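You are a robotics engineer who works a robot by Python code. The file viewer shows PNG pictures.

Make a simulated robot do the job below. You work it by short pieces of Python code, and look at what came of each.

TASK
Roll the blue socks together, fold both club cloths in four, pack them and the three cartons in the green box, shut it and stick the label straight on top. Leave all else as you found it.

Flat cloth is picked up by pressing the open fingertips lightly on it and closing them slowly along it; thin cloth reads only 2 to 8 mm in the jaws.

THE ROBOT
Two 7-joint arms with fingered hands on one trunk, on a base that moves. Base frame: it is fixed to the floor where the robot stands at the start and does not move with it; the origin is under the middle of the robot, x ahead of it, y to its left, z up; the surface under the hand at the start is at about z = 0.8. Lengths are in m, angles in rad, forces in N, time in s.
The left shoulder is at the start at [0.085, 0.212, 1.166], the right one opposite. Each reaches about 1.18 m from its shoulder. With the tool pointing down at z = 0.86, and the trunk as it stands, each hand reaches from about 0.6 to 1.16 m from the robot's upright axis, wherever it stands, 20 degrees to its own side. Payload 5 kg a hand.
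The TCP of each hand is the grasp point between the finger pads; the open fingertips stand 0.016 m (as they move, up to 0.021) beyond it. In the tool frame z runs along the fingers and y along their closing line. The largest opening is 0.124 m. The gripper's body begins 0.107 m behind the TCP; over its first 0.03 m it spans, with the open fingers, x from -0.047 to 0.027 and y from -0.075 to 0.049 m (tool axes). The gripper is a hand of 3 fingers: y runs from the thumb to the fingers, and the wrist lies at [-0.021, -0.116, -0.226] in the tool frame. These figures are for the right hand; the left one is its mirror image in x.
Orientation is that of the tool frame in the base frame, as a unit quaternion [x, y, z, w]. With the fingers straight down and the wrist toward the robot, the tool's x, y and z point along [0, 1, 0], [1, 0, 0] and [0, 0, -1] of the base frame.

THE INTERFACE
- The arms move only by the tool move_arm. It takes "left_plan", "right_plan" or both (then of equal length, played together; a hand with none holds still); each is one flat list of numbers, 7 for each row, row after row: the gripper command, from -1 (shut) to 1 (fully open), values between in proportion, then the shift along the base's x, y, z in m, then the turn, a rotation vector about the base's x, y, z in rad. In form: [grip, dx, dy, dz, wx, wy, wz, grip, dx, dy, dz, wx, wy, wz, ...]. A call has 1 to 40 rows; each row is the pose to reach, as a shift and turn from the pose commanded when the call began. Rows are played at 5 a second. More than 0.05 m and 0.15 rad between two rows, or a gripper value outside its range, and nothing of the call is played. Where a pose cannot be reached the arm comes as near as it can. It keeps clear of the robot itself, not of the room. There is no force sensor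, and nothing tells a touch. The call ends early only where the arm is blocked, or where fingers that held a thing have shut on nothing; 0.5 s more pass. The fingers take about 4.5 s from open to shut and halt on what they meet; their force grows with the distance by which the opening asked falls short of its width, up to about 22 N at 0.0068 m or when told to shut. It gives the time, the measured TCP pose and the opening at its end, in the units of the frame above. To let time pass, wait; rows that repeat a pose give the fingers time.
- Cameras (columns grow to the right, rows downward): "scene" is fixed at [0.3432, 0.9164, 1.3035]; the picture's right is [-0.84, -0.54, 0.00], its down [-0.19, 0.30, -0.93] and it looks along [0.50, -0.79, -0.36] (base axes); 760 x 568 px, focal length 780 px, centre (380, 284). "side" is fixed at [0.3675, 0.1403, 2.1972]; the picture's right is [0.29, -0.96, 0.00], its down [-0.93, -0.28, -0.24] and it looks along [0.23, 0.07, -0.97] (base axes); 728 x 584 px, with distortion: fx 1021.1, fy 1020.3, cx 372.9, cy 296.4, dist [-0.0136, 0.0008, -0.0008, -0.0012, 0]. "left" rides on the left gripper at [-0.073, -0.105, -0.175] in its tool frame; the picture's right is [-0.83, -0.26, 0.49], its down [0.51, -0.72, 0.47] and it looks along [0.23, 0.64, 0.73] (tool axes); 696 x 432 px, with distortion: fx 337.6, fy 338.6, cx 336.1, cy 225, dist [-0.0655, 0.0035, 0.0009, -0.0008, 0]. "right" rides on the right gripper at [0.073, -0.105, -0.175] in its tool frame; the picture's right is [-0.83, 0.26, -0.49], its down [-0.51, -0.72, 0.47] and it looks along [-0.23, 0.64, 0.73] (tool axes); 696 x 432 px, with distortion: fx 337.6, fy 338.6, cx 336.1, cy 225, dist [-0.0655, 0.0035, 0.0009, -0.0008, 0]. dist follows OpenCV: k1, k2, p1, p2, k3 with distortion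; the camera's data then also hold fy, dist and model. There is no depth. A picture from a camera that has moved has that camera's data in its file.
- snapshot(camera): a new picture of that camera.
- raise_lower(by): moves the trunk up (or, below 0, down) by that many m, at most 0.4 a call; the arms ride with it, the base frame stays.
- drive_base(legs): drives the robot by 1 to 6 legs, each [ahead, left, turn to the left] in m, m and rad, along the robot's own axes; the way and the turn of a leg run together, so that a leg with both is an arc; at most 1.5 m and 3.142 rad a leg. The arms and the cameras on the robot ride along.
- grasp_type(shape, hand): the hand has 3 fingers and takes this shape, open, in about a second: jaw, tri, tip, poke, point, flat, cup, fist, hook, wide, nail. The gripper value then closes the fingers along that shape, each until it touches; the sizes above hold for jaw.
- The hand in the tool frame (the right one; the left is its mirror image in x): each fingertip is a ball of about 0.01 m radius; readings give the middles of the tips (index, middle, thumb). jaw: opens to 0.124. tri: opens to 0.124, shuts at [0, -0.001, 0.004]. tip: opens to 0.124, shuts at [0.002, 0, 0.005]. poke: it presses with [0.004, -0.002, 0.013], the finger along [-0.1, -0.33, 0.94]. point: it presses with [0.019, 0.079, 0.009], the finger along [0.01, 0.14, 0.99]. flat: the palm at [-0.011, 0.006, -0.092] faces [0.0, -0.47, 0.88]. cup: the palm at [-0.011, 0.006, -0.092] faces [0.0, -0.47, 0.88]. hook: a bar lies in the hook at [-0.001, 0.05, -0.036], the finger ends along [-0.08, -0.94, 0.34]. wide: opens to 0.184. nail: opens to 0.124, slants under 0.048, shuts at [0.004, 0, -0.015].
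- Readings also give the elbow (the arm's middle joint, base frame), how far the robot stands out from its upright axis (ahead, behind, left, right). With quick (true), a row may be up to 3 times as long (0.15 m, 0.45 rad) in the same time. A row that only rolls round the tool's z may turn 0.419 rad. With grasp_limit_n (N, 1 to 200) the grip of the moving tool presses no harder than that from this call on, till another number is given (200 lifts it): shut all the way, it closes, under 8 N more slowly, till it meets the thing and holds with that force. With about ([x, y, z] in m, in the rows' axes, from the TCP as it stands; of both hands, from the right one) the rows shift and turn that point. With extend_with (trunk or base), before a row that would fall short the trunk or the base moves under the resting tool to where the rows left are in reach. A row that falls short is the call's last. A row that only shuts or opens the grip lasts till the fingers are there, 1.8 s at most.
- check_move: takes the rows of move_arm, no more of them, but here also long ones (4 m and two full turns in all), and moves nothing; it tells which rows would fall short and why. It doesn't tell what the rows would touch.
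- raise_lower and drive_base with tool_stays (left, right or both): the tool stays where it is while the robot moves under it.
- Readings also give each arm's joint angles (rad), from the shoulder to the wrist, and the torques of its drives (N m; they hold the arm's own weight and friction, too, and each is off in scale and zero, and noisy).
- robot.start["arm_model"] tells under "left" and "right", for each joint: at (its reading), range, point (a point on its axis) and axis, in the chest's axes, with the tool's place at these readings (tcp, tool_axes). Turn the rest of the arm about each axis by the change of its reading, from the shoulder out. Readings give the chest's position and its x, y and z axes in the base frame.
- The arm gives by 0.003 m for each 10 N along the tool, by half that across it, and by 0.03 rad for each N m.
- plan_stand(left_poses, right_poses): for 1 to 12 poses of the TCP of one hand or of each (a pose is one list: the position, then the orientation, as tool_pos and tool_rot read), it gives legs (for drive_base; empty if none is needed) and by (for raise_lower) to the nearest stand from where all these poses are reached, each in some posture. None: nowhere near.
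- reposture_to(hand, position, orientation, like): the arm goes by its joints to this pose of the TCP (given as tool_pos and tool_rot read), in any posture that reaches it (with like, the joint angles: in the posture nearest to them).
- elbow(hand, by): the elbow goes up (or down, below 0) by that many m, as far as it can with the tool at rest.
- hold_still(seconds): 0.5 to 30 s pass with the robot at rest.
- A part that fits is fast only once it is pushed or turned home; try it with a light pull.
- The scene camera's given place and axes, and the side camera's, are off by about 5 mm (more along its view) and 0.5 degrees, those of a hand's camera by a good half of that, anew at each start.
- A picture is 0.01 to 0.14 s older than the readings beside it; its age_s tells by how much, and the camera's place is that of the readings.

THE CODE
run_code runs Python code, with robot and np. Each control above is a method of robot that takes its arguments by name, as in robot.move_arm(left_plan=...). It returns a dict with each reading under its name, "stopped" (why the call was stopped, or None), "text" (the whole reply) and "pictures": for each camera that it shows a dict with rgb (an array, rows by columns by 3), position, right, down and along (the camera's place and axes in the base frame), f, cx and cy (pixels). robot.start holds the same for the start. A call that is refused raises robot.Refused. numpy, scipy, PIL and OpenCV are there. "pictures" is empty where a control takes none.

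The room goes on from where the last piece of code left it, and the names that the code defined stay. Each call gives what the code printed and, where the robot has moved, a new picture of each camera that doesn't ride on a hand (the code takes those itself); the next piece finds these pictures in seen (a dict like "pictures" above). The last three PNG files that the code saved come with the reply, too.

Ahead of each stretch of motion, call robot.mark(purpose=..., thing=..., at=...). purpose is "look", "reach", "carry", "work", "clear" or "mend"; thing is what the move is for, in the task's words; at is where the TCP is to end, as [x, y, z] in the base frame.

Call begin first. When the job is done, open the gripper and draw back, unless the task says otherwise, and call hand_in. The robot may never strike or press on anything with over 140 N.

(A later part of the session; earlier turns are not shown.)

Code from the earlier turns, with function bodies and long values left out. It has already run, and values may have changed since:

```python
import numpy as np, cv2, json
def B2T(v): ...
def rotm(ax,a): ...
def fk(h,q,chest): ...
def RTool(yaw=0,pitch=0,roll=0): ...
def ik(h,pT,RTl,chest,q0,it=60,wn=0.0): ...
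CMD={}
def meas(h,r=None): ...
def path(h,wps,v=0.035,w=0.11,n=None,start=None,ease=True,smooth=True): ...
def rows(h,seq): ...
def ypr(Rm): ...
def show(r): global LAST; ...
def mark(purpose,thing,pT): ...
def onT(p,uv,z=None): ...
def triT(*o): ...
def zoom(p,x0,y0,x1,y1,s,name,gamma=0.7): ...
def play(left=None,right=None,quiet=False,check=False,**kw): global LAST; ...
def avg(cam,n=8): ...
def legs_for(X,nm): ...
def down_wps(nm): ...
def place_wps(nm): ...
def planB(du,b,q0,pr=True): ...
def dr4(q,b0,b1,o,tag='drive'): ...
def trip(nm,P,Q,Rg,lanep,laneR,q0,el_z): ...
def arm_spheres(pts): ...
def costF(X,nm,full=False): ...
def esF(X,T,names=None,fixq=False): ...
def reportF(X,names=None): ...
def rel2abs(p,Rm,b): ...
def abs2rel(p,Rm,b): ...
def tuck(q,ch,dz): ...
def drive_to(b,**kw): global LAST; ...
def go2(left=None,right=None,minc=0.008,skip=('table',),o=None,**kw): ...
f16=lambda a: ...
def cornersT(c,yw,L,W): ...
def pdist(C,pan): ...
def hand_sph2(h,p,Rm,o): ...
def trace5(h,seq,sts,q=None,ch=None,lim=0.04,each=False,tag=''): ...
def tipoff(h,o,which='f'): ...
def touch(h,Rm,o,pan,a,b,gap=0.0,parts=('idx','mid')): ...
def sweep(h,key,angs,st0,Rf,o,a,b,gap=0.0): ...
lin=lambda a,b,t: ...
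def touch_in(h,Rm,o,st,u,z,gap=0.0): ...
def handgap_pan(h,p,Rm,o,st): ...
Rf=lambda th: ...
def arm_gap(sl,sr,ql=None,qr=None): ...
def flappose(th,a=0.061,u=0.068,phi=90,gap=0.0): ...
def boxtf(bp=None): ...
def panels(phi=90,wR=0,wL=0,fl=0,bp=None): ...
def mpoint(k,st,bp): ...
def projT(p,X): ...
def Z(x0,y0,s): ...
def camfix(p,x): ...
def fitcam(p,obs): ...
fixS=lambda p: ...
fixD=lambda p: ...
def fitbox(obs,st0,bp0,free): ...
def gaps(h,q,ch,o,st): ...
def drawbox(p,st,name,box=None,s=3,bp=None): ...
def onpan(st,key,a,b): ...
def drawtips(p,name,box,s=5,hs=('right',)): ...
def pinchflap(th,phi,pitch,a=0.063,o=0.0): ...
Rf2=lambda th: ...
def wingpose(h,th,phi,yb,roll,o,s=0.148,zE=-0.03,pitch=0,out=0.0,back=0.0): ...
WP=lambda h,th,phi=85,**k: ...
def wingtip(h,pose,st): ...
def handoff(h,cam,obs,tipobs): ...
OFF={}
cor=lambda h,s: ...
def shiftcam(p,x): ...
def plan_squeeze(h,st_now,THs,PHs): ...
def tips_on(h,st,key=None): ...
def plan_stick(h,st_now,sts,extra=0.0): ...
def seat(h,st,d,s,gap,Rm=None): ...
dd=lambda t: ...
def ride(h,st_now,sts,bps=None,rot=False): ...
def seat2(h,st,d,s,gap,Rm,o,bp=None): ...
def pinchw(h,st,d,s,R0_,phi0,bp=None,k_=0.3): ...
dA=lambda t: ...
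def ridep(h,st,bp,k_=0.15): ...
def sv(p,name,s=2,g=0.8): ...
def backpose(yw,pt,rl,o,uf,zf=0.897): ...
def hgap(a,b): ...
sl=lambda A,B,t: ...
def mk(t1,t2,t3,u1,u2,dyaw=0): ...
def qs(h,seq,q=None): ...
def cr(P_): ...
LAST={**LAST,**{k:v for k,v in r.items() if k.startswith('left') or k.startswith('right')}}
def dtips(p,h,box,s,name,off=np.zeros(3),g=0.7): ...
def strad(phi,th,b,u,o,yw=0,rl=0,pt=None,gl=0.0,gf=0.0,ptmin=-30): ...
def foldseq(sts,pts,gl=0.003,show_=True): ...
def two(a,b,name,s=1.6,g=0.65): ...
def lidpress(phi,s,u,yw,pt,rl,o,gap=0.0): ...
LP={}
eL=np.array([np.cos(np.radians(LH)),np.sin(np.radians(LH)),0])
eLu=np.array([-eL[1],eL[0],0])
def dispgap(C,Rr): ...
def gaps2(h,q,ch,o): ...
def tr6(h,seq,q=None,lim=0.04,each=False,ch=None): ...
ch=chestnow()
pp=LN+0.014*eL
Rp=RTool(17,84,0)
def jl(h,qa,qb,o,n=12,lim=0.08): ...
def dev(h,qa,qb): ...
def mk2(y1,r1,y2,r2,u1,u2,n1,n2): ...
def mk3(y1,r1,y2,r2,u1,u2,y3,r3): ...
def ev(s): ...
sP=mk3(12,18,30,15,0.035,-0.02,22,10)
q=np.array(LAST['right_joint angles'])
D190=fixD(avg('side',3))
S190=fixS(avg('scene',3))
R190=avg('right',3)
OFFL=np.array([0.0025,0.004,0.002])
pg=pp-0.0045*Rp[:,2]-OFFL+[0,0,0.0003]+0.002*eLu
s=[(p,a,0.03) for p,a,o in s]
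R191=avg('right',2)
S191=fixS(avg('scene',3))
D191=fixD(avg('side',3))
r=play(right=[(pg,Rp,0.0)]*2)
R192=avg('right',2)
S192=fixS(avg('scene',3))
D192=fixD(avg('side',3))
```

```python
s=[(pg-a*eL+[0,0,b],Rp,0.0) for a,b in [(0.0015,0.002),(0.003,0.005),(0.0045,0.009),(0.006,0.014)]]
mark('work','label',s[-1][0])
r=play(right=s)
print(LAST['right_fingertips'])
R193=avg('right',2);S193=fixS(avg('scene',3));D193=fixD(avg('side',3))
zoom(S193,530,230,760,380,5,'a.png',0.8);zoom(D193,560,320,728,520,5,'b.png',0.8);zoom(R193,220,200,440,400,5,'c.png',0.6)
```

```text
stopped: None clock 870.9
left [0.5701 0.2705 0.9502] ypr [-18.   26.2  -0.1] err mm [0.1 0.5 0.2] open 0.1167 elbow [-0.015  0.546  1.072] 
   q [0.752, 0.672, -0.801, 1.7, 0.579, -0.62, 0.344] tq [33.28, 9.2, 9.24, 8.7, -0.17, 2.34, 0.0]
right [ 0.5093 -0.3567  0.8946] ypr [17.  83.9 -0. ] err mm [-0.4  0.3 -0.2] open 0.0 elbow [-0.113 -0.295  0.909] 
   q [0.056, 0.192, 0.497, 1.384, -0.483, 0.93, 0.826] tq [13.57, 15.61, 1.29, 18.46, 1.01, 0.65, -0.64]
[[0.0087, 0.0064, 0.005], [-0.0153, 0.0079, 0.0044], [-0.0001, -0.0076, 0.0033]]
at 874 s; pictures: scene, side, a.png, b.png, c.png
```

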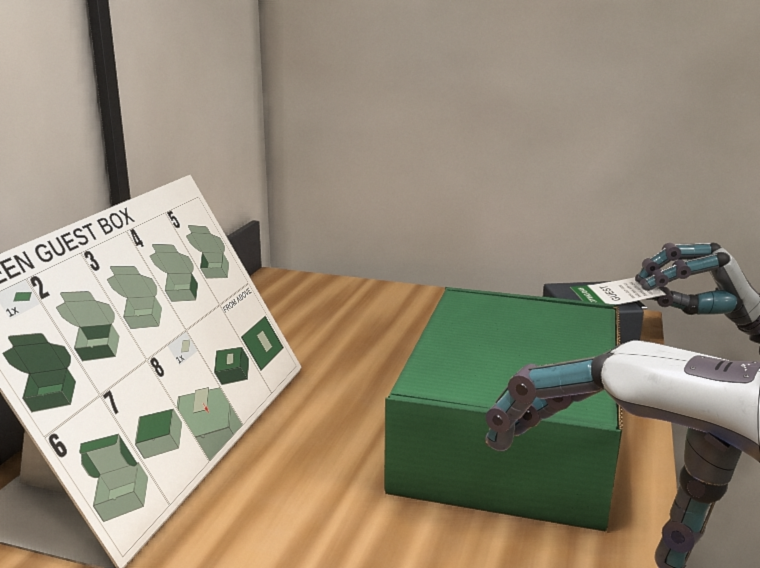

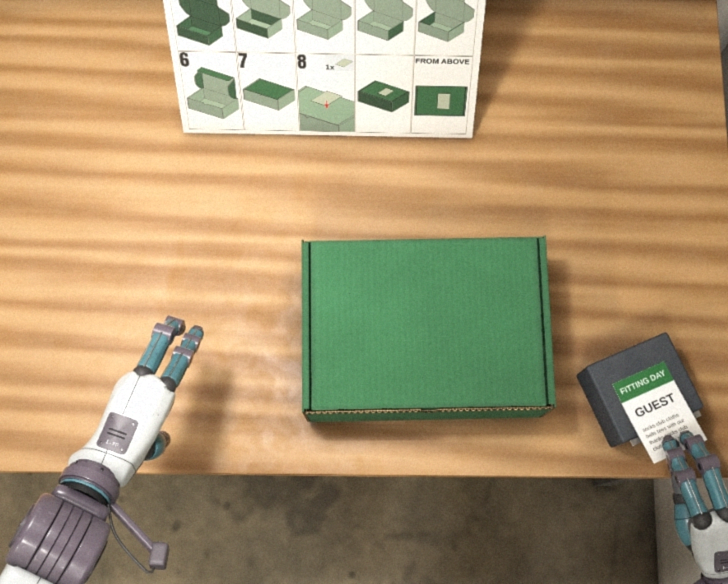

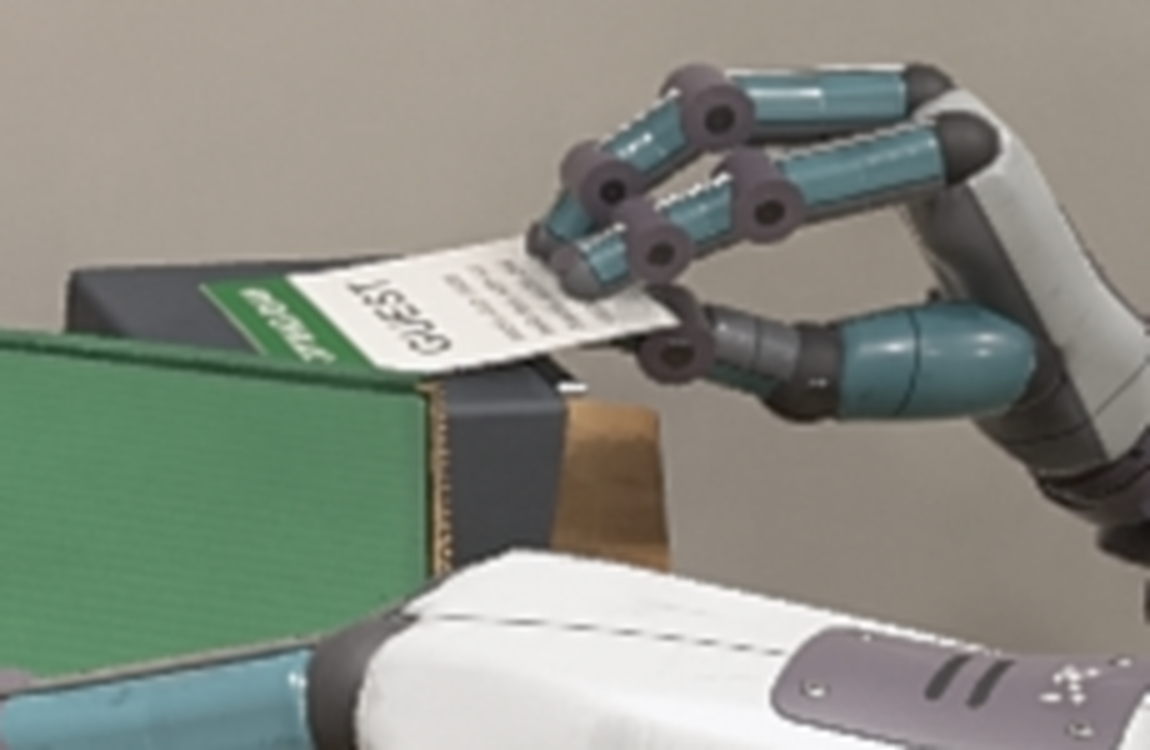

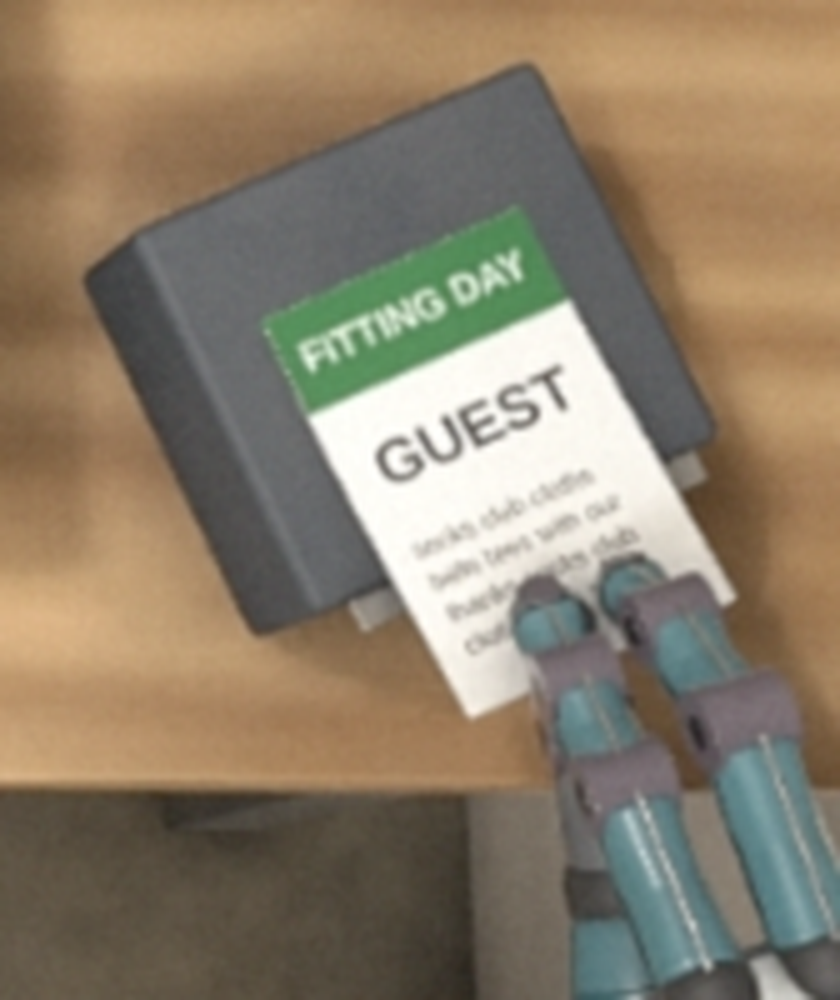

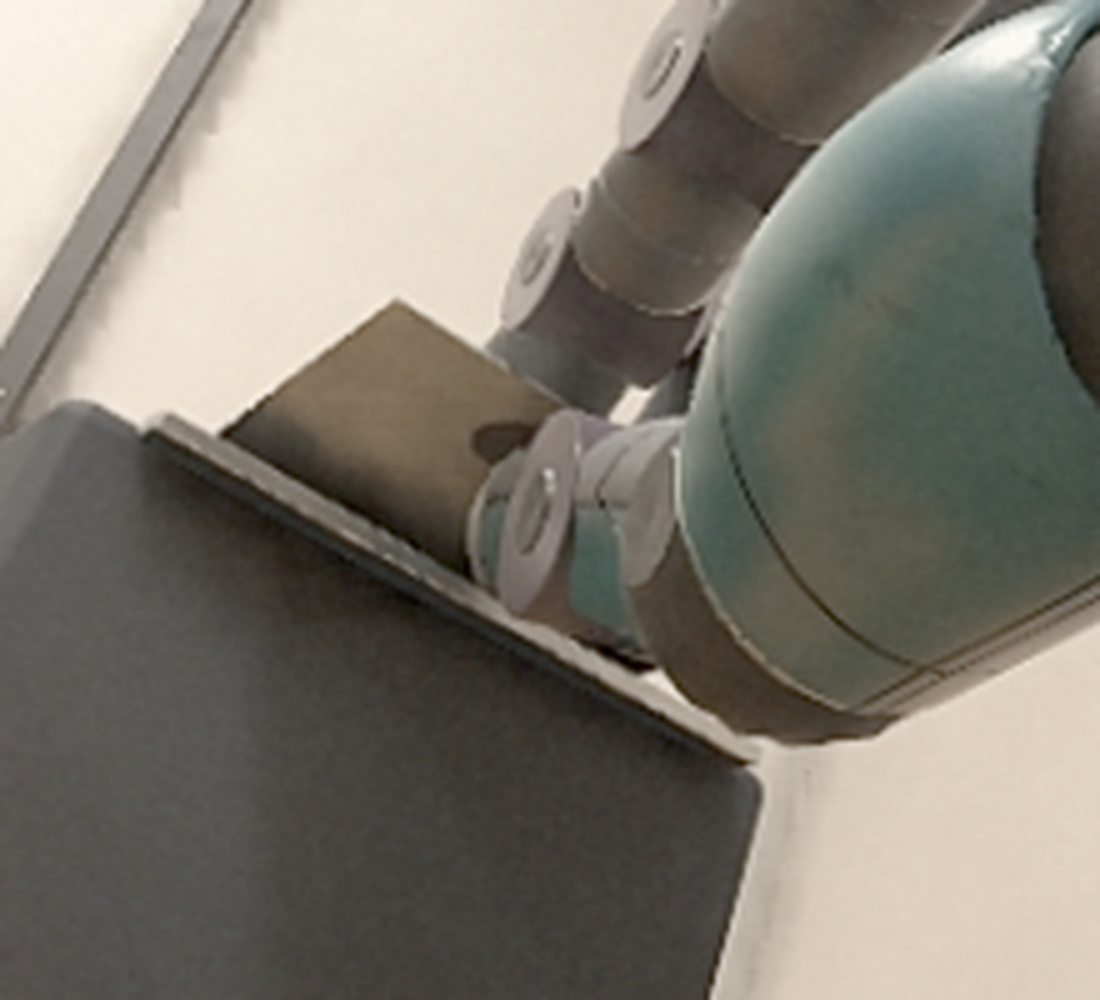

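```python
p0,R0_,_=CMD['right']
def carry(pt_end,zend):
    return path('right',[(p0+[0,0.004,0.035],RTool(17,86,0),0.0),([0.535,-0.28,0.985],RTool(11,88,0),0.0),([0.585,-0.15,1.0],RTool(1,84,0),0.0),([0.612,-0.059,zend],RTool(-5.4,pt_end,0),0.0)],v=0.028,w=0.08)
s=carry(76,0.985);q=tr6('right',s,each=True,lim=0.05)
q=tr6('right',path('right',[([0.612,-0.059,0.962],RTool(-5.4,70,0),0.0),([0.575,-0.059,0.96],RTool(-5.4,70,0),0.02),([0.45,-0.12,0.97],RTool(-5.4,75,0),0.05)],start=s[-1]),q=q,each=True,lim=0.05)
```

```text
[ 0.51  -0.356  0.911] [17.  84.9  0. ] [ 0.05  0.19  0.5   1.42 -0.48  0.92  0.83] [-0.12 -0.29  0.91] {'wall': (0.046, 'arm'), 'disp': (0.018, 'thb0')}
     [ 0.51  -0.353  0.929] [17.  85.9  0. ] [ 0.05  0.19  0.5   1.45 -0.48  0.9   0.84] [-0.12 -0.29  0.91] {'wall': (0.049, 'arm'), 'disp': (0.03, 'thb0')}
     [ 0.512 -0.346  0.945] [15.8 86.4 -0. ] [ 0.05  0.17  0.5   1.5  -0.48  0.86  0.84] [-0.12 -0.28  0.91] {'disp': (0.041, 'thb0.7')}
     [ 0.517 -0.329  0.961] [14.3 86.9 -0. ] [ 0.05  0.13  0.49  1.56 -0.5   0.81  0.82] [-0.12 -0.27  0.9 ] {'disp': (0.047, 'thb1')}
     [ 0.526 -0.305  0.975] [12.7 87.4 -0. ] [ 0.07  0.09  0.48  1.6  -0.51  0.76  0.79] [-0.12 -0.25  0.9 ] {}
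     [ 0.535 -0.281  0.985] [11.1 88.  -0. ] [ 0.09  0.05  0.46  1.63 -0.53  0.72  0.75] [-0.11 -0.22  0.9 ] {}
     [ 0.543 -0.258  0.99 ] [ 9.2 87.3  0.1] [ 0.1   0.    0.45  1.65 -0.56  0.67  0.72] [-0.11 -0.2   0.9 ] {}
     [ 0.553 -0.233  0.994] [ 7.2 86.5  0.1] [ 0.12 -0.05  0.43  1.67 -0.58  0.62  0.67] [-0.1  -0.18  0.9 ] {'bR': (0.05, 'thb1')}
     [ 0.564 -0.207  0.997] [ 5.3 85.7  0.1] [ 0.14 -0.1   0.41  1.68 -0.61  0.58  0.63] [-0.1  -0.15  0.9 ] {'lid': (0.046, 'thb1'), 'bF': (0.038, 'thb1.3'), 'bR': (0.037, 'thb1.3')}
     [ 0.574 -0.181  0.999] [ 3.3 84.9  0.1] [ 0.17 -0.15  0.4   1.69 -0.64  0.55  0.58] [-0.09 -0.12  0.9 ] {'lid': (0.038, 'thb1.3'), 'bF': (0.034, 'thb1.7'), 'bR': (0.034, 'thb1.7')}
     [ 0.583 -0.156  1.   ] [ 1.5 84.2  0. ] [ 0.19 -0.21  0.4   1.68 -0.66  0.52  0.52] [-0.09 -0.09  0.91] {'lid': (0.036, 'thb1.7'), 'bF': (0.032, 'thb2'), 'bR': (0.037, 'thb2')}
     [ 0.591 -0.133  0.999] [-0.2 82.5  0.1] [ 0.21 -0.26  0.39  1.68 -0.68  0.48  0.48] [-0.08 -0.07  0.91] {'lid': (0.033, 'thb2'), 'bF': (0.03, 'thb2')}
     [ 0.597 -0.111  0.997] [-1.8 80.6  0.1] [ 0.22 -0.31  0.38  1.68 -0.7   0.44  0.43] [-0.08 -0.04  0.92] {'lid': (0.03, 'thb2'), 'bF': (0.028, 'thb2')}
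     [ 0.603 -0.091  0.993] [-3.2 78.8  0.1] [ 0.24 -0.36  0.38  1.67 -0.72  0.42  0.39] [-0.08 -0.02  0.93] {'lid': (0.027, 'thb2'), 'bF': (0.026, 'thb2.3')}
     [ 0.608 -0.074  0.989] [-4.4 77.3  0.1] [ 0.25 -0.38  0.36  1.66 -0.66  0.38  0.29] [-0.08 -0.01  0.93] {'lid': (0.024, 'thb2'), 'bF': (0.022, 'thb2.3')}
     [ 0.612 -0.059  0.985] [-5.4 76.  -0. ] [ 0.25 -0.38  0.32  1.65 -0.53  0.35  0.15] [-0.08 -0.01  0.93] {'lid': (0.021, 'thb2'), 'bF': (0.02, 'thb2.3')}
  right [ 0.25 -0.38  0.32  1.65 -0.53  0.35  0.15] elb [-0.08 -0.01  0.93] err 0.0003 marg 0.02 q6 0.92 dq 0.15 {'lid': (0.021, 'thb2'), 'wall': (0.046, 'arm'), 'bF': (0.02, 'thb2.3'), 'bR': (0.034, 'thb1.7'), 'disp': (0.018, 'thb0')}
     [ 0.612 -0.059  0.968] [-5.4 72.5  0. ] [ 0.24 -0.38  0.32  1.65 -0.54  0.29  0.15] [-0.08 -0.01  0.93] {'lid': (0.007, 'thb2'), 'bF': (0.007, 'thb2.3')}
     [ 0.606 -0.059  0.961] [-5.4 70.   0. ] [ 0.22 -0.38  0.3   1.67 -0.54  0.23  0.17] [-0.09 -0.01  0.93] {'lid': (-0.001, 'thb1.7'), 'bF': (-0.002, 'thb2')}
     [ 0.572 -0.059  0.96 ] [-5.4 70.1  0. ] [ 0.14 -0.38  0.26  1.75 -0.51  0.23  0.14] [-0.12 -0.01  0.93] {'lid': (-0.008, 'thb0'), 'bF': (-0.009, 'thb0.3')}
     [ 0.542 -0.063  0.96 ] [-5.4 71.2  0. ] [ 0.08 -0.38  0.24  1.8  -0.47  0.25  0.12] [-0.15 -0.02  0.93] {'lid': (0.012, 'thb0'), 'bF': (0.004, 'thb0')}
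     [ 0.514 -0.074  0.962] [-5.4 72.4  0. ] [ 0.01 -0.38  0.23  1.85 -0.46  0.28  0.13] [-0.18 -0.03  0.93] {'lid': (0.04, 'thb0'), 'bF': (0.033, 'thb0')}
     [ 0.488 -0.089  0.964] [-5.4 73.4  0. ] [-0.04 -0.36  0.23  1.9  -0.45  0.3   0.15] [-0.2  -0.04  0.93] {}
     [ 0.466 -0.106  0.967] [-5.4 74.3  0. ] [-0.09 -0.35  0.23  1.94 -0.43  0.32  0.17] [-0.22 -0.05  0.93] {}
     [ 0.45 -0.12  0.97] [-5.4 75.   0. ] [-0.13 -0.33  0.24  1.97 -0.42  0.33  0.19] [-0.24 -0.06  0.93] {}
  right [-0.13 -0.33  0.24  1.97 -0.42  0.33  0.19] elb [-0.24 -0.06  0.93] err 0.0002 marg 0.02 q6 0.33 dq 0.08 {'lid': (-0.008, 'thb0'), 'bF': (-0.009, 'thb0.3')}
at 874 s; pictures: none, as the robot has not moved
```

```python
def ike(h,p,Rm,q,rmin=0.30):
    q,e,pts=ik(h,p,Rm,ch,q)
    for _ in range(40):
        pp_,Rq,pts,axs=fk(h,q,ch);d=pts[3][:2]-np.array([-0.174,0.02]);r_=np.linalg.norm(d)
        if r_>=rmin-0.002: break
        J=np.r_[np.cross(axs,pp_-pts).T,0.3*axs.T];nv=np.linalg.svd(J)[2][-1]
        g=(np.cross(axs[:3],pts[3]-pts[:3])[:,:2]@d/r_)@nv[:3]
        q,e,pts=ik(h,p,Rm,ch,q+nv*np.clip((rmin-r_)/g,-0.08,0.08))
    return q,e,pts
q=np.array(LAST['right_joint angles'])
s=carry(76,0.985);s2=path('right',[([0.612,-0.059,0.962],RTool(-5.4,70,0),0.0),([0.575,-0.059,0.965],RTool(-5.4,70,0),0.02),([0.47,-0.10,0.99],RTool(-5.4,72,0),0.05)],start=s[-1])
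for p,Rm,o in s+s2:
    q,e,pts=ike('right',p,Rm,q);print(np.round(p,3),np.round(q,2),round(e,4),np.round(pts[3],2))
print(robot.check_move(right_plan=rows('right',s+s2))['text'])
```

```text
[ 0.51  -0.356  0.911] [ 0.05  0.19  0.5   1.42 -0.48  0.91  0.84] 0.0003 [-0.12 -0.29  0.91]
[ 0.51  -0.353  0.929] [ 0.05  0.19  0.5   1.45 -0.48  0.9   0.84] 0.0003 [-0.12 -0.29  0.91]
[ 0.512 -0.346  0.945] [ 0.05  0.17  0.5   1.5  -0.48  0.86  0.84] 0.0 [-0.12 -0.28  0.91]
[ 0.517 -0.329  0.961] [ 0.05  0.15  0.48  1.56 -0.46  0.8   0.8 ] 0.0002 [-0.12 -0.28  0.9 ]
[ 0.526 -0.305  0.975] [ 0.04  0.15  0.41  1.6  -0.38  0.73  0.7 ] 0.0 [-0.12 -0.28  0.9 ]
[ 0.535 -0.281  0.985] [ 0.04  0.15  0.35  1.63 -0.28  0.67  0.57] 0.0 [-0.12 -0.27  0.9 ]
[ 0.543 -0.258  0.99 ] [ 0.04  0.16  0.28  1.65 -0.17  0.6   0.43] 0.0001 [-0.12 -0.28  0.9 ]
[ 0.553 -0.233  0.994] [ 0.05  0.17  0.21  1.67 -0.03  0.55  0.25] 0.0002 [-0.12 -0.27  0.9 ]
[ 0.564 -0.207  0.997] [0.07 0.17 0.14 1.68 0.13 0.5  0.06] 0.0 [-0.11 -0.27  0.9 ]
[ 0.574 -0.181  0.999] [ 0.09  0.18  0.07  1.69  0.33  0.48 -0.17] 0.0002 [-0.1  -0.27  0.9 ]
[ 0.583 -0.156  1.   ] [ 0.11  0.18 -0.    1.68  0.51  0.49 -0.39] 0.0001 [-0.09 -0.27  0.9 ]
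[ 0.591 -0.133  0.999] [ 0.14  0.18 -0.06  1.68  0.71  0.49 -0.61] 0.0001 [-0.08 -0.26  0.9 ]
[ 0.597 -0.111  0.997] [ 0.16  0.18 -0.12  1.68  0.88  0.5  -0.8 ] 0.0 [-0.07 -0.26  0.91]
[ 0.603 -0.091  0.993] [ 0.19  0.18 -0.18  1.67  1.03  0.53 -0.96] 0.0 [-0.06 -0.26  0.91]
[ 0.608 -0.074  0.989] [ 0.21  0.18 -0.22  1.66  1.14  0.57 -1.09] 0.0 [-0.04 -0.25  0.91]
[ 0.612 -0.059  0.985] [ 0.23  0.18 -0.26  1.64  1.22  0.6  -1.17] 0.0001 [-0.04 -0.25  0.91]
[ 0.612 -0.059  0.967] [ 0.23  0.18 -0.27  1.65  1.32  0.58 -1.26] 0.0 [-0.04 -0.25  0.91]
[ 0.604 -0.059  0.963] [ 0.21  0.18 -0.27  1.68  1.43  0.58 -1.35] 0.0 [-0.05 -0.25  0.91]
[ 0.569 -0.059  0.966] [ 0.15  0.2  -0.29  1.76  1.45  0.6  -1.39] 0.0002 [-0.07 -0.26  0.9 ]
[ 0.539 -0.064  0.971] [ 0.09  0.21 -0.29  1.83  1.44  0.61 -1.39] 0.0 [-0.1  -0.27  0.9 ]
[ 0.511 -0.075  0.977] [ 0.03  0.23 -0.28  1.9   1.43  0.62 -1.39] 0.0 [-0.13 -0.29  0.91]
[ 0.487 -0.088  0.984] [-0.03  0.25 -0.27  1.96  1.43  0.63 -1.39] 0.0 [-0.15 -0.3   0.91]
[ 0.47 -0.1   0.99] [-0.07  0.27 -0.26  2.    1.43  0.63 -1.38] 0.0 [-0.17 -0.32  0.91]
every row is in reach
right fingertips at the last pose, as now bent (base frame): [[0.484, 0.045, 0.994], [0.488, 0.022, 0.997], [0.479, 0.035, 0.982]]
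at 876 s; pictures: scene, side
```

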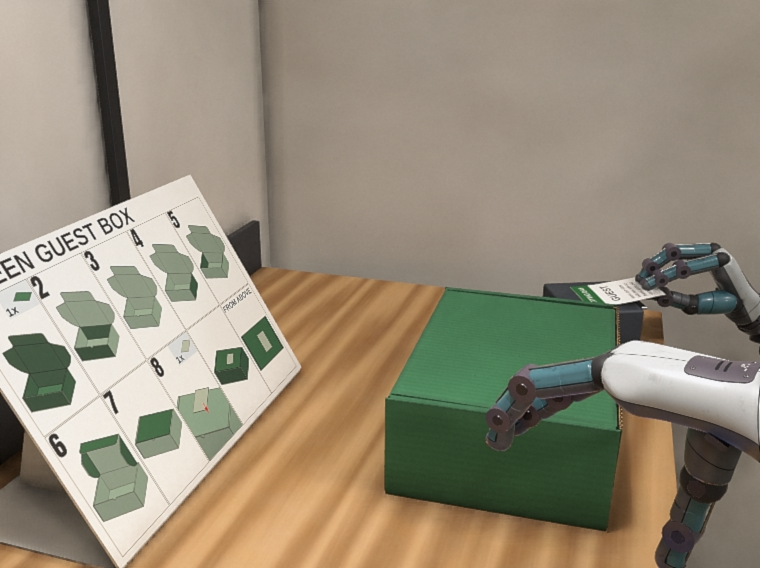

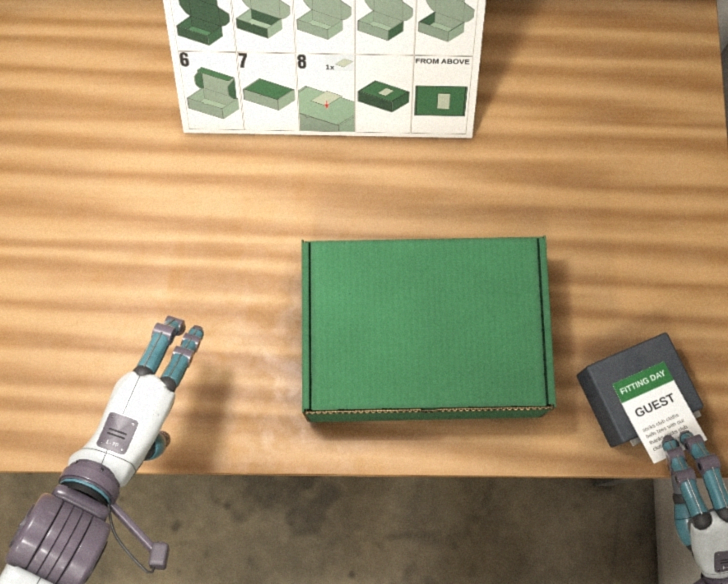

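```python
sC=carry(76,0.985)
mark('carry','label',sC[-1][0])
r=play(right=sC[:6])
print(LAST['right_fingertips'])
R194=avg('right',2);S194=fixS(avg('scene',3));D194=fixD(avg('side',3))
zoom(S194,530,180,760,350,5,'a.png',0.8);zoom(D194,540,300,728,520,5,'b.png',0.8);zoom(R194,200,200,440,432,4,'c.png',0.6)
```

```text
stopped: None clock 878.6
left [0.5698 0.2704 0.95  ] ypr [-18.   26.2  -0.1] err mm [-0.2  0.4  0. ] open 0.1167 elbow [-0.015  0.546  1.071] 
   q [0.752, 0.672, -0.801, 1.7, 0.579, -0.621, 0.344] tq [32.98, 9.66, 8.98, 9.49, -0.14, 2.61, -0.04]
right [ 0.5343 -0.2811  0.9854] ypr [11.  88.   0.1] err mm [-0.2  0.1  0.7] open 0.0 elbow [-0.116 -0.237  0.899] 
   q [0.073, 0.073, 0.431, 1.63, -0.468, 0.702, 0.707] tq [15.11, 10.56, -1.26, 19.68, 0.7, 0.55, -0.59]
[[0.011, 0.0057, 0.0053], [-0.0153, 0.0079, 0.0044], [0.0011, -0.009, 0.0029]]
at 881 s; pictures: scene, side, a.png, b.png, c.png
```

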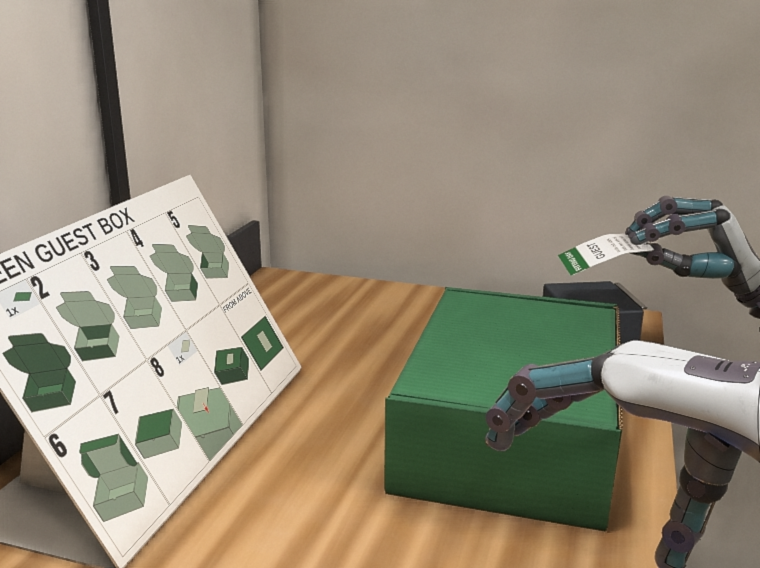

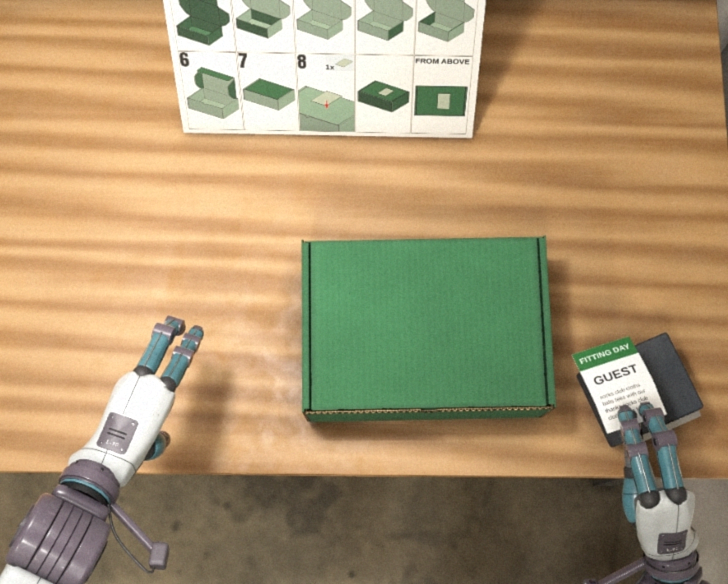

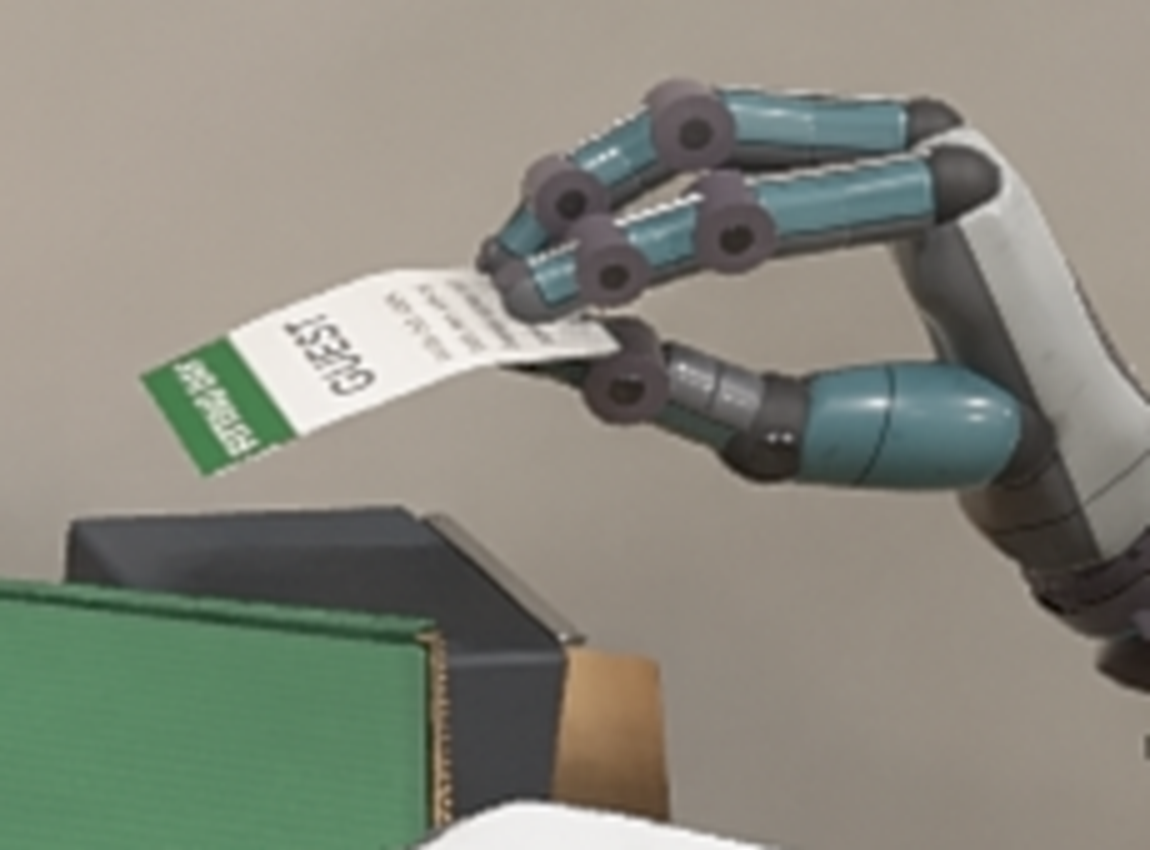

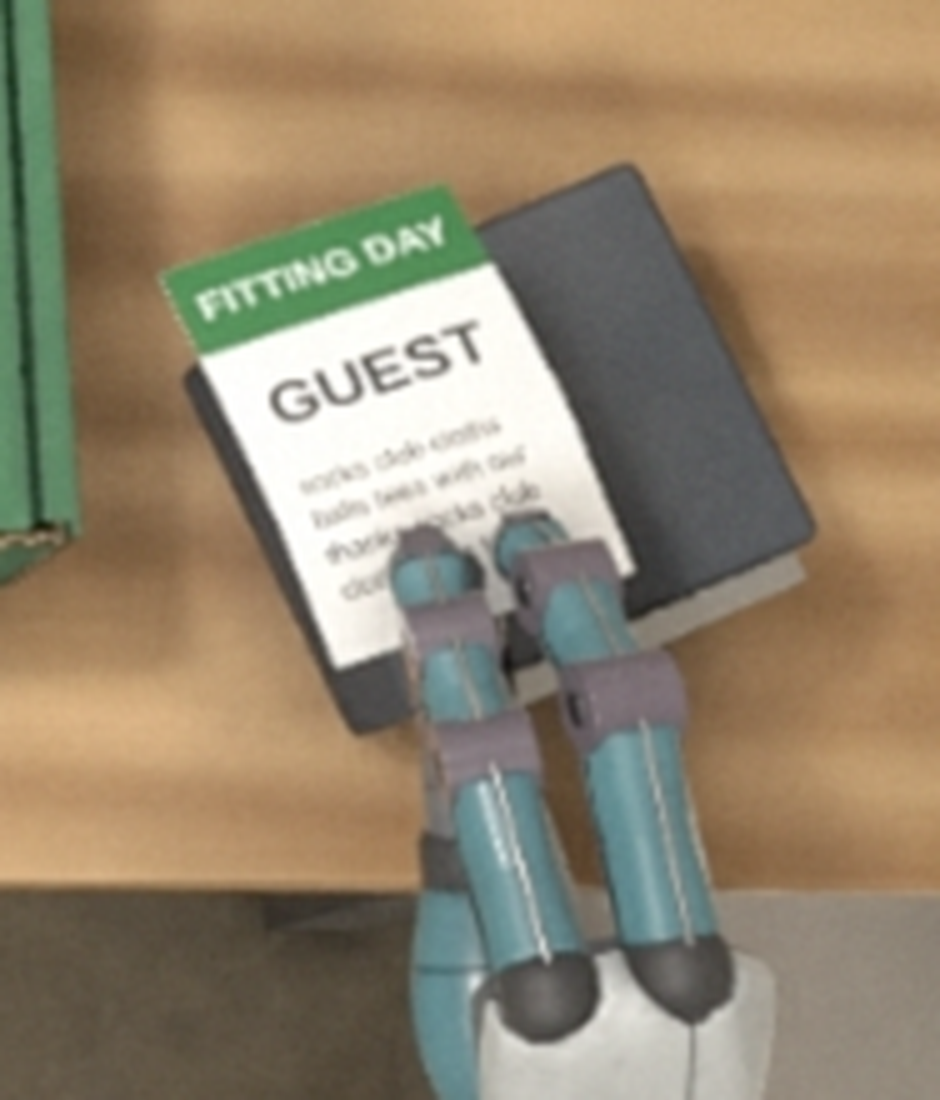

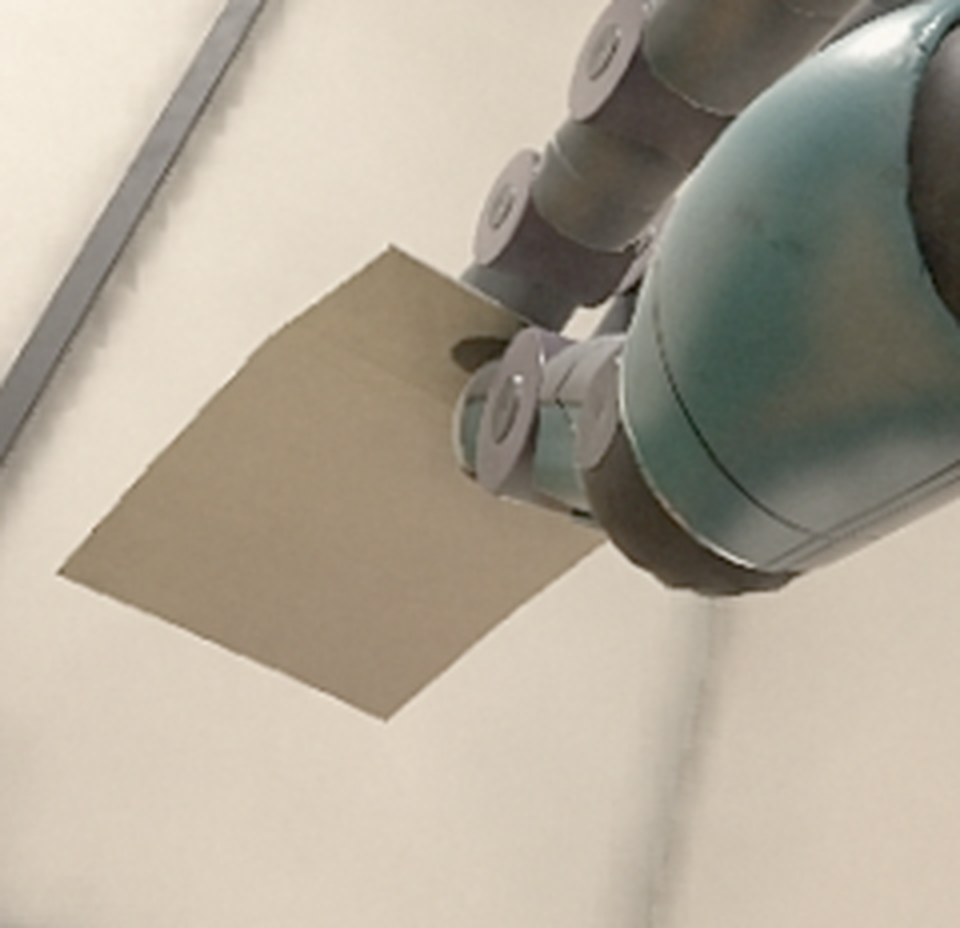

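```python
zS=Z(530,180,5);zD=Z(540,300,5);zR=Z(200,200,4);R194s=shiftcam(R194,OFFL)
obs={'farL':[(S194,zS(207,477)),(D194,zD(160,272)),(R194s,zR(57,571))],'farR':[(S194,zS(138,376)),(D194,zD(448,181)),(R194s,zR(386,721))],
'nearL':[(S194,zS(622,350)),(D194,zD(336,670)),(R194s,zR(392,244))],'hdrL':[(S194,zS(298,438)),(D194,zD(205,354))],'hdrR':[(S194,zS(228,334)),(D194,zD(497,263))],
'kinkL':[(S194,zS(468,366)),(R194s,zR(262,345))]}
p_,R_=meas('right');Q={}
for k,o in obs.items():
    r_=triT(*o);X=r_[0] if isinstance(r_,tuple) else r_;Q[k]=X
    print(k,np.round(X,4),'tool',np.round(R_.T@(X-p_-OFFL),4),[np.round(projT(p,X)-np.array(uv),1).tolist() for p,uv in o])
for a,b in (('farL','farR'),('hdrL','hdrR')):
    d=Q[a]-Q[b];print(np.linalg.norm(d),np.degrees(np.arctan2(d[1],d[0]))-90,np.degrees(np.arcsin(d[2]/np.linalg.norm(d))))
d=Q['farL']-Q['nearL'];print(np.degrees(np.arctan2(d[1],d[0])),np.linalg.norm(Q['kinkL']-Q['nearL']))
```

```text
farL [ 0.6189 -0.2132  0.9511] tool [ 0.047  -0.0331  0.094 ] [[-0.1, -1.5], [-0.5, 0.6], [-1.1, 2.1]]
farR [ 0.6425 -0.2853  0.9536] tool [-0.0283 -0.0301  0.1033] [[0.3, -1.6], [-0.6, 0.2], [-0.9, 2.4]]
nearL [ 0.5174 -0.2447  0.9867] tool [ 0.0356 -0.0012 -0.0128] [[0.6, -1.1], [-0.8, 0.1], [-0.1, 2.6]]
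hdrL [ 0.5972 -0.2227  0.9593] tool [ 0.0418 -0.0257  0.0706] [[-0.4, -0.1], [-0.0, 0.4]]
hdrR [ 0.62   -0.2948  0.9633] tool [-0.0333 -0.0213  0.079 ] [[-0.2, -0.1], [-0.0, 0.3]]
kinkL [ 0.5557 -0.2318  0.9818] tool [ 0.0408 -0.0047  0.0273] [[0.4, -0.8], [-1.1, 1.4]]
0.07593085022196006 18.15183941262306 -1.9448733606481774
0.07574340006358474 17.558663946280433 -3.0267349485654567
17.217784557152104 0.04061948104911473
at 881 s; pictures: none, as the robot has not moved
```

```python
ZL=0.9215
# precise box pose from the side picture
zoom(D194,290,225,570,430,4,'a.png',0.7)
HB=1.4;eB=np.array([np.cos(np.radians(HB)),np.sin(np.radians(HB)),0]);eBu=np.array([-eB[1],eB[0],0])
LC=np.array([0.6635,-0.054,ZL])
Rlay=lambda pt:rotm([0,0,1],np.radians(HB))@rotm([0,1,0],np.radians(88-pt))@rotm([1,0,0],np.radians(2.0))@rotm([0,0,1],np.radians(-17.6))@R_
Rr_=Rlay(70);pr=LC+(0.057-0.09-0.004)*eB+[0,0,0.033];print(ypr(Rr_),pr)
def dab(c,yw,pt,rl,o,gap=0.0):
    Rm=RTool(yw,pt,rl);ts=[Rm@tipoff('left',o,w) for w in 'im'];t=(ts[0]+ts[1])/2
    p=np.array(c,float)-t;p[2]=c[2]+0.0105+gap-min(ts[0][2],ts[1][2]);return p,Rm,o
ql=np.array([1.2,0.1,-1.0,0.7,1.2,-0.9,-0.3]);res=[]
for yw in (-30,-40,-50,-60):
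  for pt in (-3,-8):
    for rl in (0,8):
      for o in (0.124,0.08):
        P_=dab(LC+0.04*eB,yw,pt,rl,o);q,e,pts=ik('left',P_[0]-OFF['left'],P_[1],ch,ql,it=80)
        print((yw,pt,rl,o),np.round(P_[0],3),round(e,3),np.round(q,2),hgap(P_,(pr,Rr_,0.0)))
```

```text
[-5.5 69.8 -0.1] [ 0.6265 -0.0549  0.9545]
(-30, -3, 0, 0.124) [ 0.639 -0.02   0.94 ] 0.0 [ 1.21  0.11 -1.2   1.15  0.85 -1.05  0.26] (0.009, 'thb3', 'idx2.3')
(-30, -3, 0, 0.08) [ 0.658 -0.031  0.939] 0.0 [ 1.23  0.05 -1.2   1.05  0.87 -1.02  0.22] (0.002, 'thb2.7', 'idx1.7')
(-30, -3, 8, 0.124) [ 0.638 -0.021  0.941] 0.0 [ 1.23  0.1  -1.27  1.19  0.73 -1.09  0.33] (-0.002, 'thb3', 'idx2.3')
(-30, -3, 8, 0.08) [ 0.657 -0.031  0.94 ] 0.0 [ 1.25  0.04 -1.26  1.09  0.74 -1.06  0.3 ] (-0.009, 'thb3', 'idx2')
(-30, -8, 0, 0.124) [ 0.64  -0.02   0.946] 0.0 [ 1.25  0.06 -1.2   1.07  0.91 -1.13  0.22] (0.01, 'thb3', 'idx2')
(-30, -8, 0, 0.08) [ 0.658 -0.031  0.943] 0.0 [ 1.27  0.   -1.2   0.96  0.92 -1.1   0.18] (0.003, 'thb2.3', 'idx1.7')
(-30, -8, 8, 0.124) [ 0.639 -0.022  0.947] 0.0 [ 1.27  0.05 -1.27  1.12  0.78 -1.16  0.3 ] (-0.002, 'thb3', 'idx2.3')
(-30, -8, 8, 0.08) [ 0.658 -0.032  0.944] 0.0 [ 1.28 -0.   -1.27  1.01  0.8  -1.13  0.26] (-0.007, 'thb2.7', 'idx2')
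(-40, -3, 0, 0.124) [ 0.646 -0.009  0.94 ] 0.0 [ 1.22  0.1  -1.17  1.08  0.99 -1.03 -0.02] (0.028, 'thb3', 'idx2')
(-40, -3, 0, 0.08) [ 0.662 -0.023  0.939] 0.0 [ 1.24  0.05 -1.17  0.98  1.01 -1.   -0.06] (0.019, 'thb3', 'idx2')
(-40, -3, 8, 0.124) [ 0.645 -0.01   0.941] 0.0 [ 1.23  0.11 -1.23  1.15  0.85 -1.03  0.07] (0.017, 'thb3.3', 'idx2.3')
(-40, -3, 8, 0.08) [ 0.662 -0.024  0.94 ] 0.0 [ 1.25  0.06 -1.24  1.06  0.86 -1.    0.04] (0.007, 'thb3', 'idx2')
(-40, -8, 0, 0.124) [ 0.646 -0.01   0.946] 0.0 [ 1.26  0.06 -1.18  1.01  1.02 -1.1  -0.04] (0.026, 'thb3', 'idx2')
(-40, -8, 0, 0.08) [ 0.663 -0.024  0.943] 0.0 [ 1.28 -0.   -1.19  0.9   1.04 -1.08 -0.08] (0.019, 'thb2.7', 'idx1.7')
(-40, -8, 8, 0.124) [ 0.645 -0.011  0.947] 0.0 [ 1.27  0.07 -1.25  1.09  0.89 -1.11  0.06] (0.015, 'thb3', 'idx2')
(-40, -8, 8, 0.08) [ 0.662 -0.025  0.944] 0.0 [ 1.29  0.01 -1.26  0.98  0.91 -1.08  0.02] (0.008, 'thb2.7', 'idx2')
(-50, -3, 0, 0.124) [0.654 0.    0.94 ] 0.0 [ 1.23  0.08 -1.12  0.98  1.13 -1.04 -0.32] (0.041, 'idx2.3', 'idx0')
(-50, -3, 0, 0.08) [ 0.668 -0.016  0.939] 0.0 [ 1.24  0.02 -1.12  0.89  1.14 -1.03 -0.35] (0.034, 'thb3', 'idx1.7')
(-50, -3, 8, 0.124) [ 0.653 -0.     0.941] 0.0 [ 1.23  0.11 -1.19  1.09  0.99 -1.   -0.22] (0.029, 'body', 'idx2')
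(-50, -3, 8, 0.08) [ 0.668 -0.017  0.94 ] 0.0 [ 1.25  0.05 -1.2   1.    1.   -0.98 -0.24] (0.023, 'thb3', 'idx2')
(-50, -8, 0, 0.124) [ 0.655 -0.     0.946] 0.0 [ 1.27  0.03 -1.14  0.91  1.13 -1.12 -0.31] (0.043, 'thb3', 'idx2')
(-50, -8, 0, 0.08) [ 0.669 -0.017  0.943] 0.0 [ 1.29 -0.03 -1.14  0.8   1.14 -1.1  -0.36] (0.034, 'thb2.7', 'idx1.7')
(-50, -8, 8, 0.124) [ 0.653 -0.002  0.947] 0.0 [ 1.27  0.07 -1.22  1.03  1.   -1.08 -0.21] (0.032, 'thb3', 'idx2')
(-50, -8, 8, 0.08) [ 0.668 -0.018  0.944] 0.0 [ 1.29  0.01 -1.22  0.93  1.01 -1.06 -0.24] (0.022, 'thb3', 'idx2')
(-60, -3, 0, 0.124) [0.664 0.008 0.94 ] 0.0 [ 1.25  0.03 -1.07  0.85  1.25 -1.09 -0.62] (0.04, 'idx1.7', 'mid0')
(-60, -3, 0, 0.08) [ 0.675 -0.011  0.939] 0.0 [ 1.27 -0.03 -1.07  0.75  1.26 -1.07 -0.65] (0.042, 'idx1.3', 'mid0')
(-60, -3, 8, 0.124) [0.663 0.008 0.941] 0.0 [ 1.23  0.08 -1.14  0.99  1.13 -1.02 -0.52] (0.034, 'idx2', 'mid0')
(-60, -3, 8, 0.08) [ 0.674 -0.011  0.94 ] 0.0 [ 1.25  0.03 -1.14  0.92  1.13 -1.   -0.54] (0.038, 'idx1.7', 'mid0')
(-60, -8, 0, 0.124) [0.665 0.007 0.946] 0.0 [ 1.29 -0.01 -1.1   0.78  1.23 -1.15 -0.6 ] (0.041, 'idx1.7', 'mid0')
(-60, -8, 0, 0.08) [ 0.675 -0.012  0.943] 0.0 [ 1.31 -0.08 -1.1   0.67  1.24 -1.13 -0.64] (0.044, 'idx1.3', 'mid0')
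(-60, -8, 8, 0.124) [0.663 0.006 0.947] 0.0 [ 1.27  0.05 -1.17  0.95  1.11 -1.09 -0.49] (0.036, 'idx2', 'mid0')
(-60, -8, 8, 0.08) [ 0.674 -0.012  0.944] 0.0 [ 1.29 -0.01 -1.17  0.86  1.11 -1.07 -0.52] (0.036, 'thb3', 'idx1.7')
at 881 s; pictures: a.png
```

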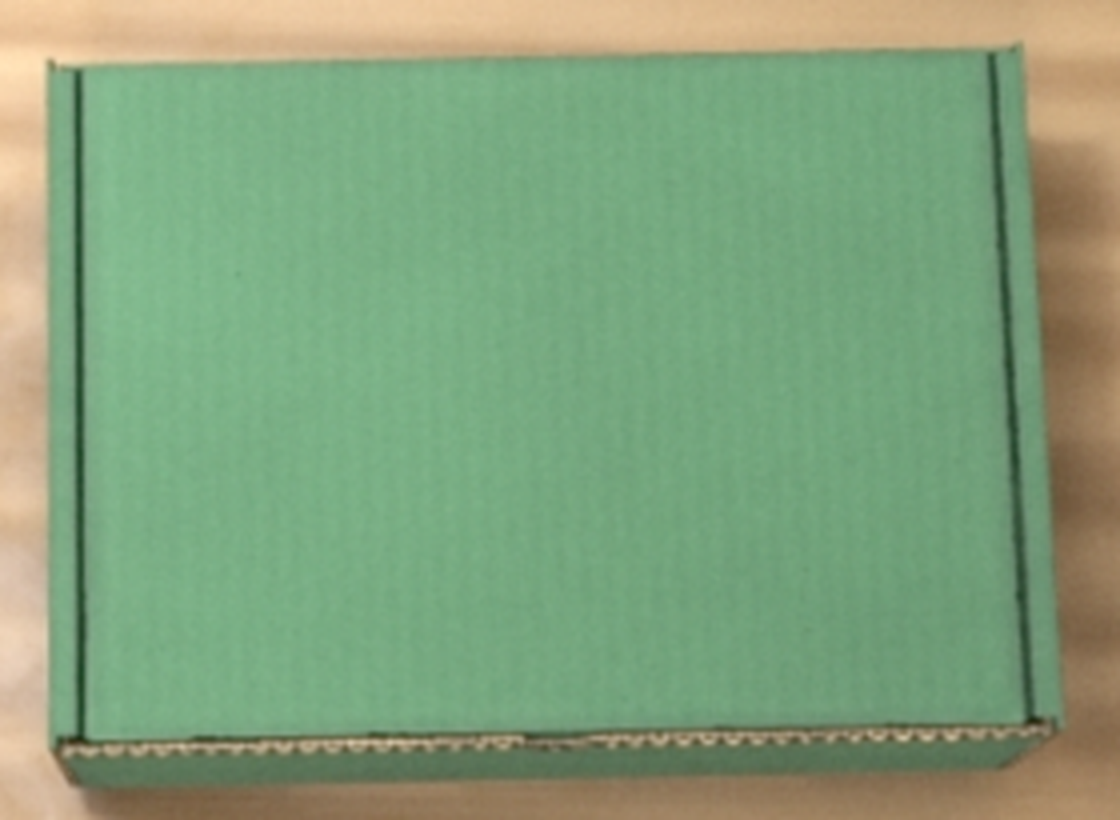

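```python
zD=Z(290,225,4);P={k:onT(D194,zD(*v),0.921) for k,v in dict(gLb=(78,70),gLf=(81,737),gRb=(992,55),gRf=(1031,718),bL=(82,68),bR=(990,52),fL=(60,756),fR=(1055,734)).items()}
hd=lambda a,b:np.degrees(np.arctan2((a-b)[1],(a-b)[0]))
print({k:np.round(v,4).tolist() for k,v in P.items()});hs=[hd(P['gLb'],P['gLf']),hd(P['gRb'],P['gRf']),hd(P['bL'],P['bR'])-90,hd(P['fL'],P['fR'])-90];print(np.round(hs,2))
HB=float(np.mean(hs));eB=np.array([np.cos(np.radians(HB)),np.sin(np.radians(HB)),0]);eBu=np.array([-eB[1],eB[0],0])
cu=np.mean([P[k]@eBu for k in('gLb','gLf','gRb','gRf')]);cn=np.mean([P[k]@eB for k in('bL','bR','fL','fR')]);BC=cn*eB+cu*eBu+[0,0,ZL];LC=BC-0.0195*eBu-0.001*eB;print(HB,BC,LC)
FE=np.array([0.0093,-0.0316,0.0986]);Rh=Rlay(81);ph=LC+0.057*eB+[0,0,0.017]-Rh@FE-OFFL;print(ph,ypr(Rh))
s=path('right',[([0.585,-0.16,1.0],Rlay(87)@np.eye(3) if 0 else rotm([0,0,1],np.radians(6.5))@Rlay(87),0.0),(ph+[-0.004,-0.02,0.008],Rlay(83),0.0),(ph,Rh,0.0)],v=0.026,w=0.08)
print([round(float((p+OFFL+Rm@FE)[2]),3) for p,Rm,o in s])
mark('carry','label',ph)
r=play(right=s)
print(LAST['right_fingertips'])
R195=avg('right',2);S195=fixS(avg('scene',4));D195=fixD(avg('side',4));L195=avg('left',2)
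zoom(S195,470,200,760,400,4,'a.png',0.8);zoom(D195,380,270,520,450,7,'b.png',0.9);two(L195,R195,'c.png')
```

```text
{'gLb': [0.7707, 0.1183, 0.921], 'gLf': [0.5521, 0.1121, 0.921], 'gRb': [0.7784, -0.1805, 0.921], 'gRf': [0.5607, -0.1869, 0.921], 'bL': [0.7714, 0.117, 0.921], 'bR': [0.7794, -0.1799, 0.921], 'fL': [0.5461, 0.1185, 0.921], 'fR': [0.5557, -0.1943, 0.921]}
[1.64 1.67 1.54 1.77]
1.6532961126348877 [ 0.6631 -0.0343  0.9215] [ 0.6627 -0.0539  0.9215]
[ 0.6244 -0.0583  0.9833] [-5.1 80.8  1.3]
[0.955, 0.958, 0.961, 0.963, 0.965, 0.965, 0.964, 0.961, 0.957, 0.952, 0.946, 0.939]
stopped: None clock 885.4
left [0.5698 0.2704 0.95  ] ypr [-18.   26.2  -0.1] err mm [-0.2  0.4  0. ] open 0.1167 elbow [-0.015  0.546  1.071] 
   q [0.752, 0.672, -0.801, 1.7, 0.579, -0.621, 0.344] tq [33.54, 10.12, 8.93, 9.76, -0.17, 2.56, 0.09]
right [ 0.6237 -0.058   0.984 ] ypr [-5.  81.   1.2] err mm [-0.6  0.3  0.7] open 0.0 elbow [-0.061 -0.073  0.915] 
   q [0.248, -0.225, 0.175, 1.555, -0.003, 0.447, -0.244] tq [23.47, -8.74, -7.7, 19.1, -0.3, 1.25, -0.64]
[[0.012, 0.0039, 0.0048], [-0.0153, 0.0079, 0.0044], [0.0025, -0.009, 0.0031]]
at 889 s; pictures: scene, side, a.png, b.png, c.png
```

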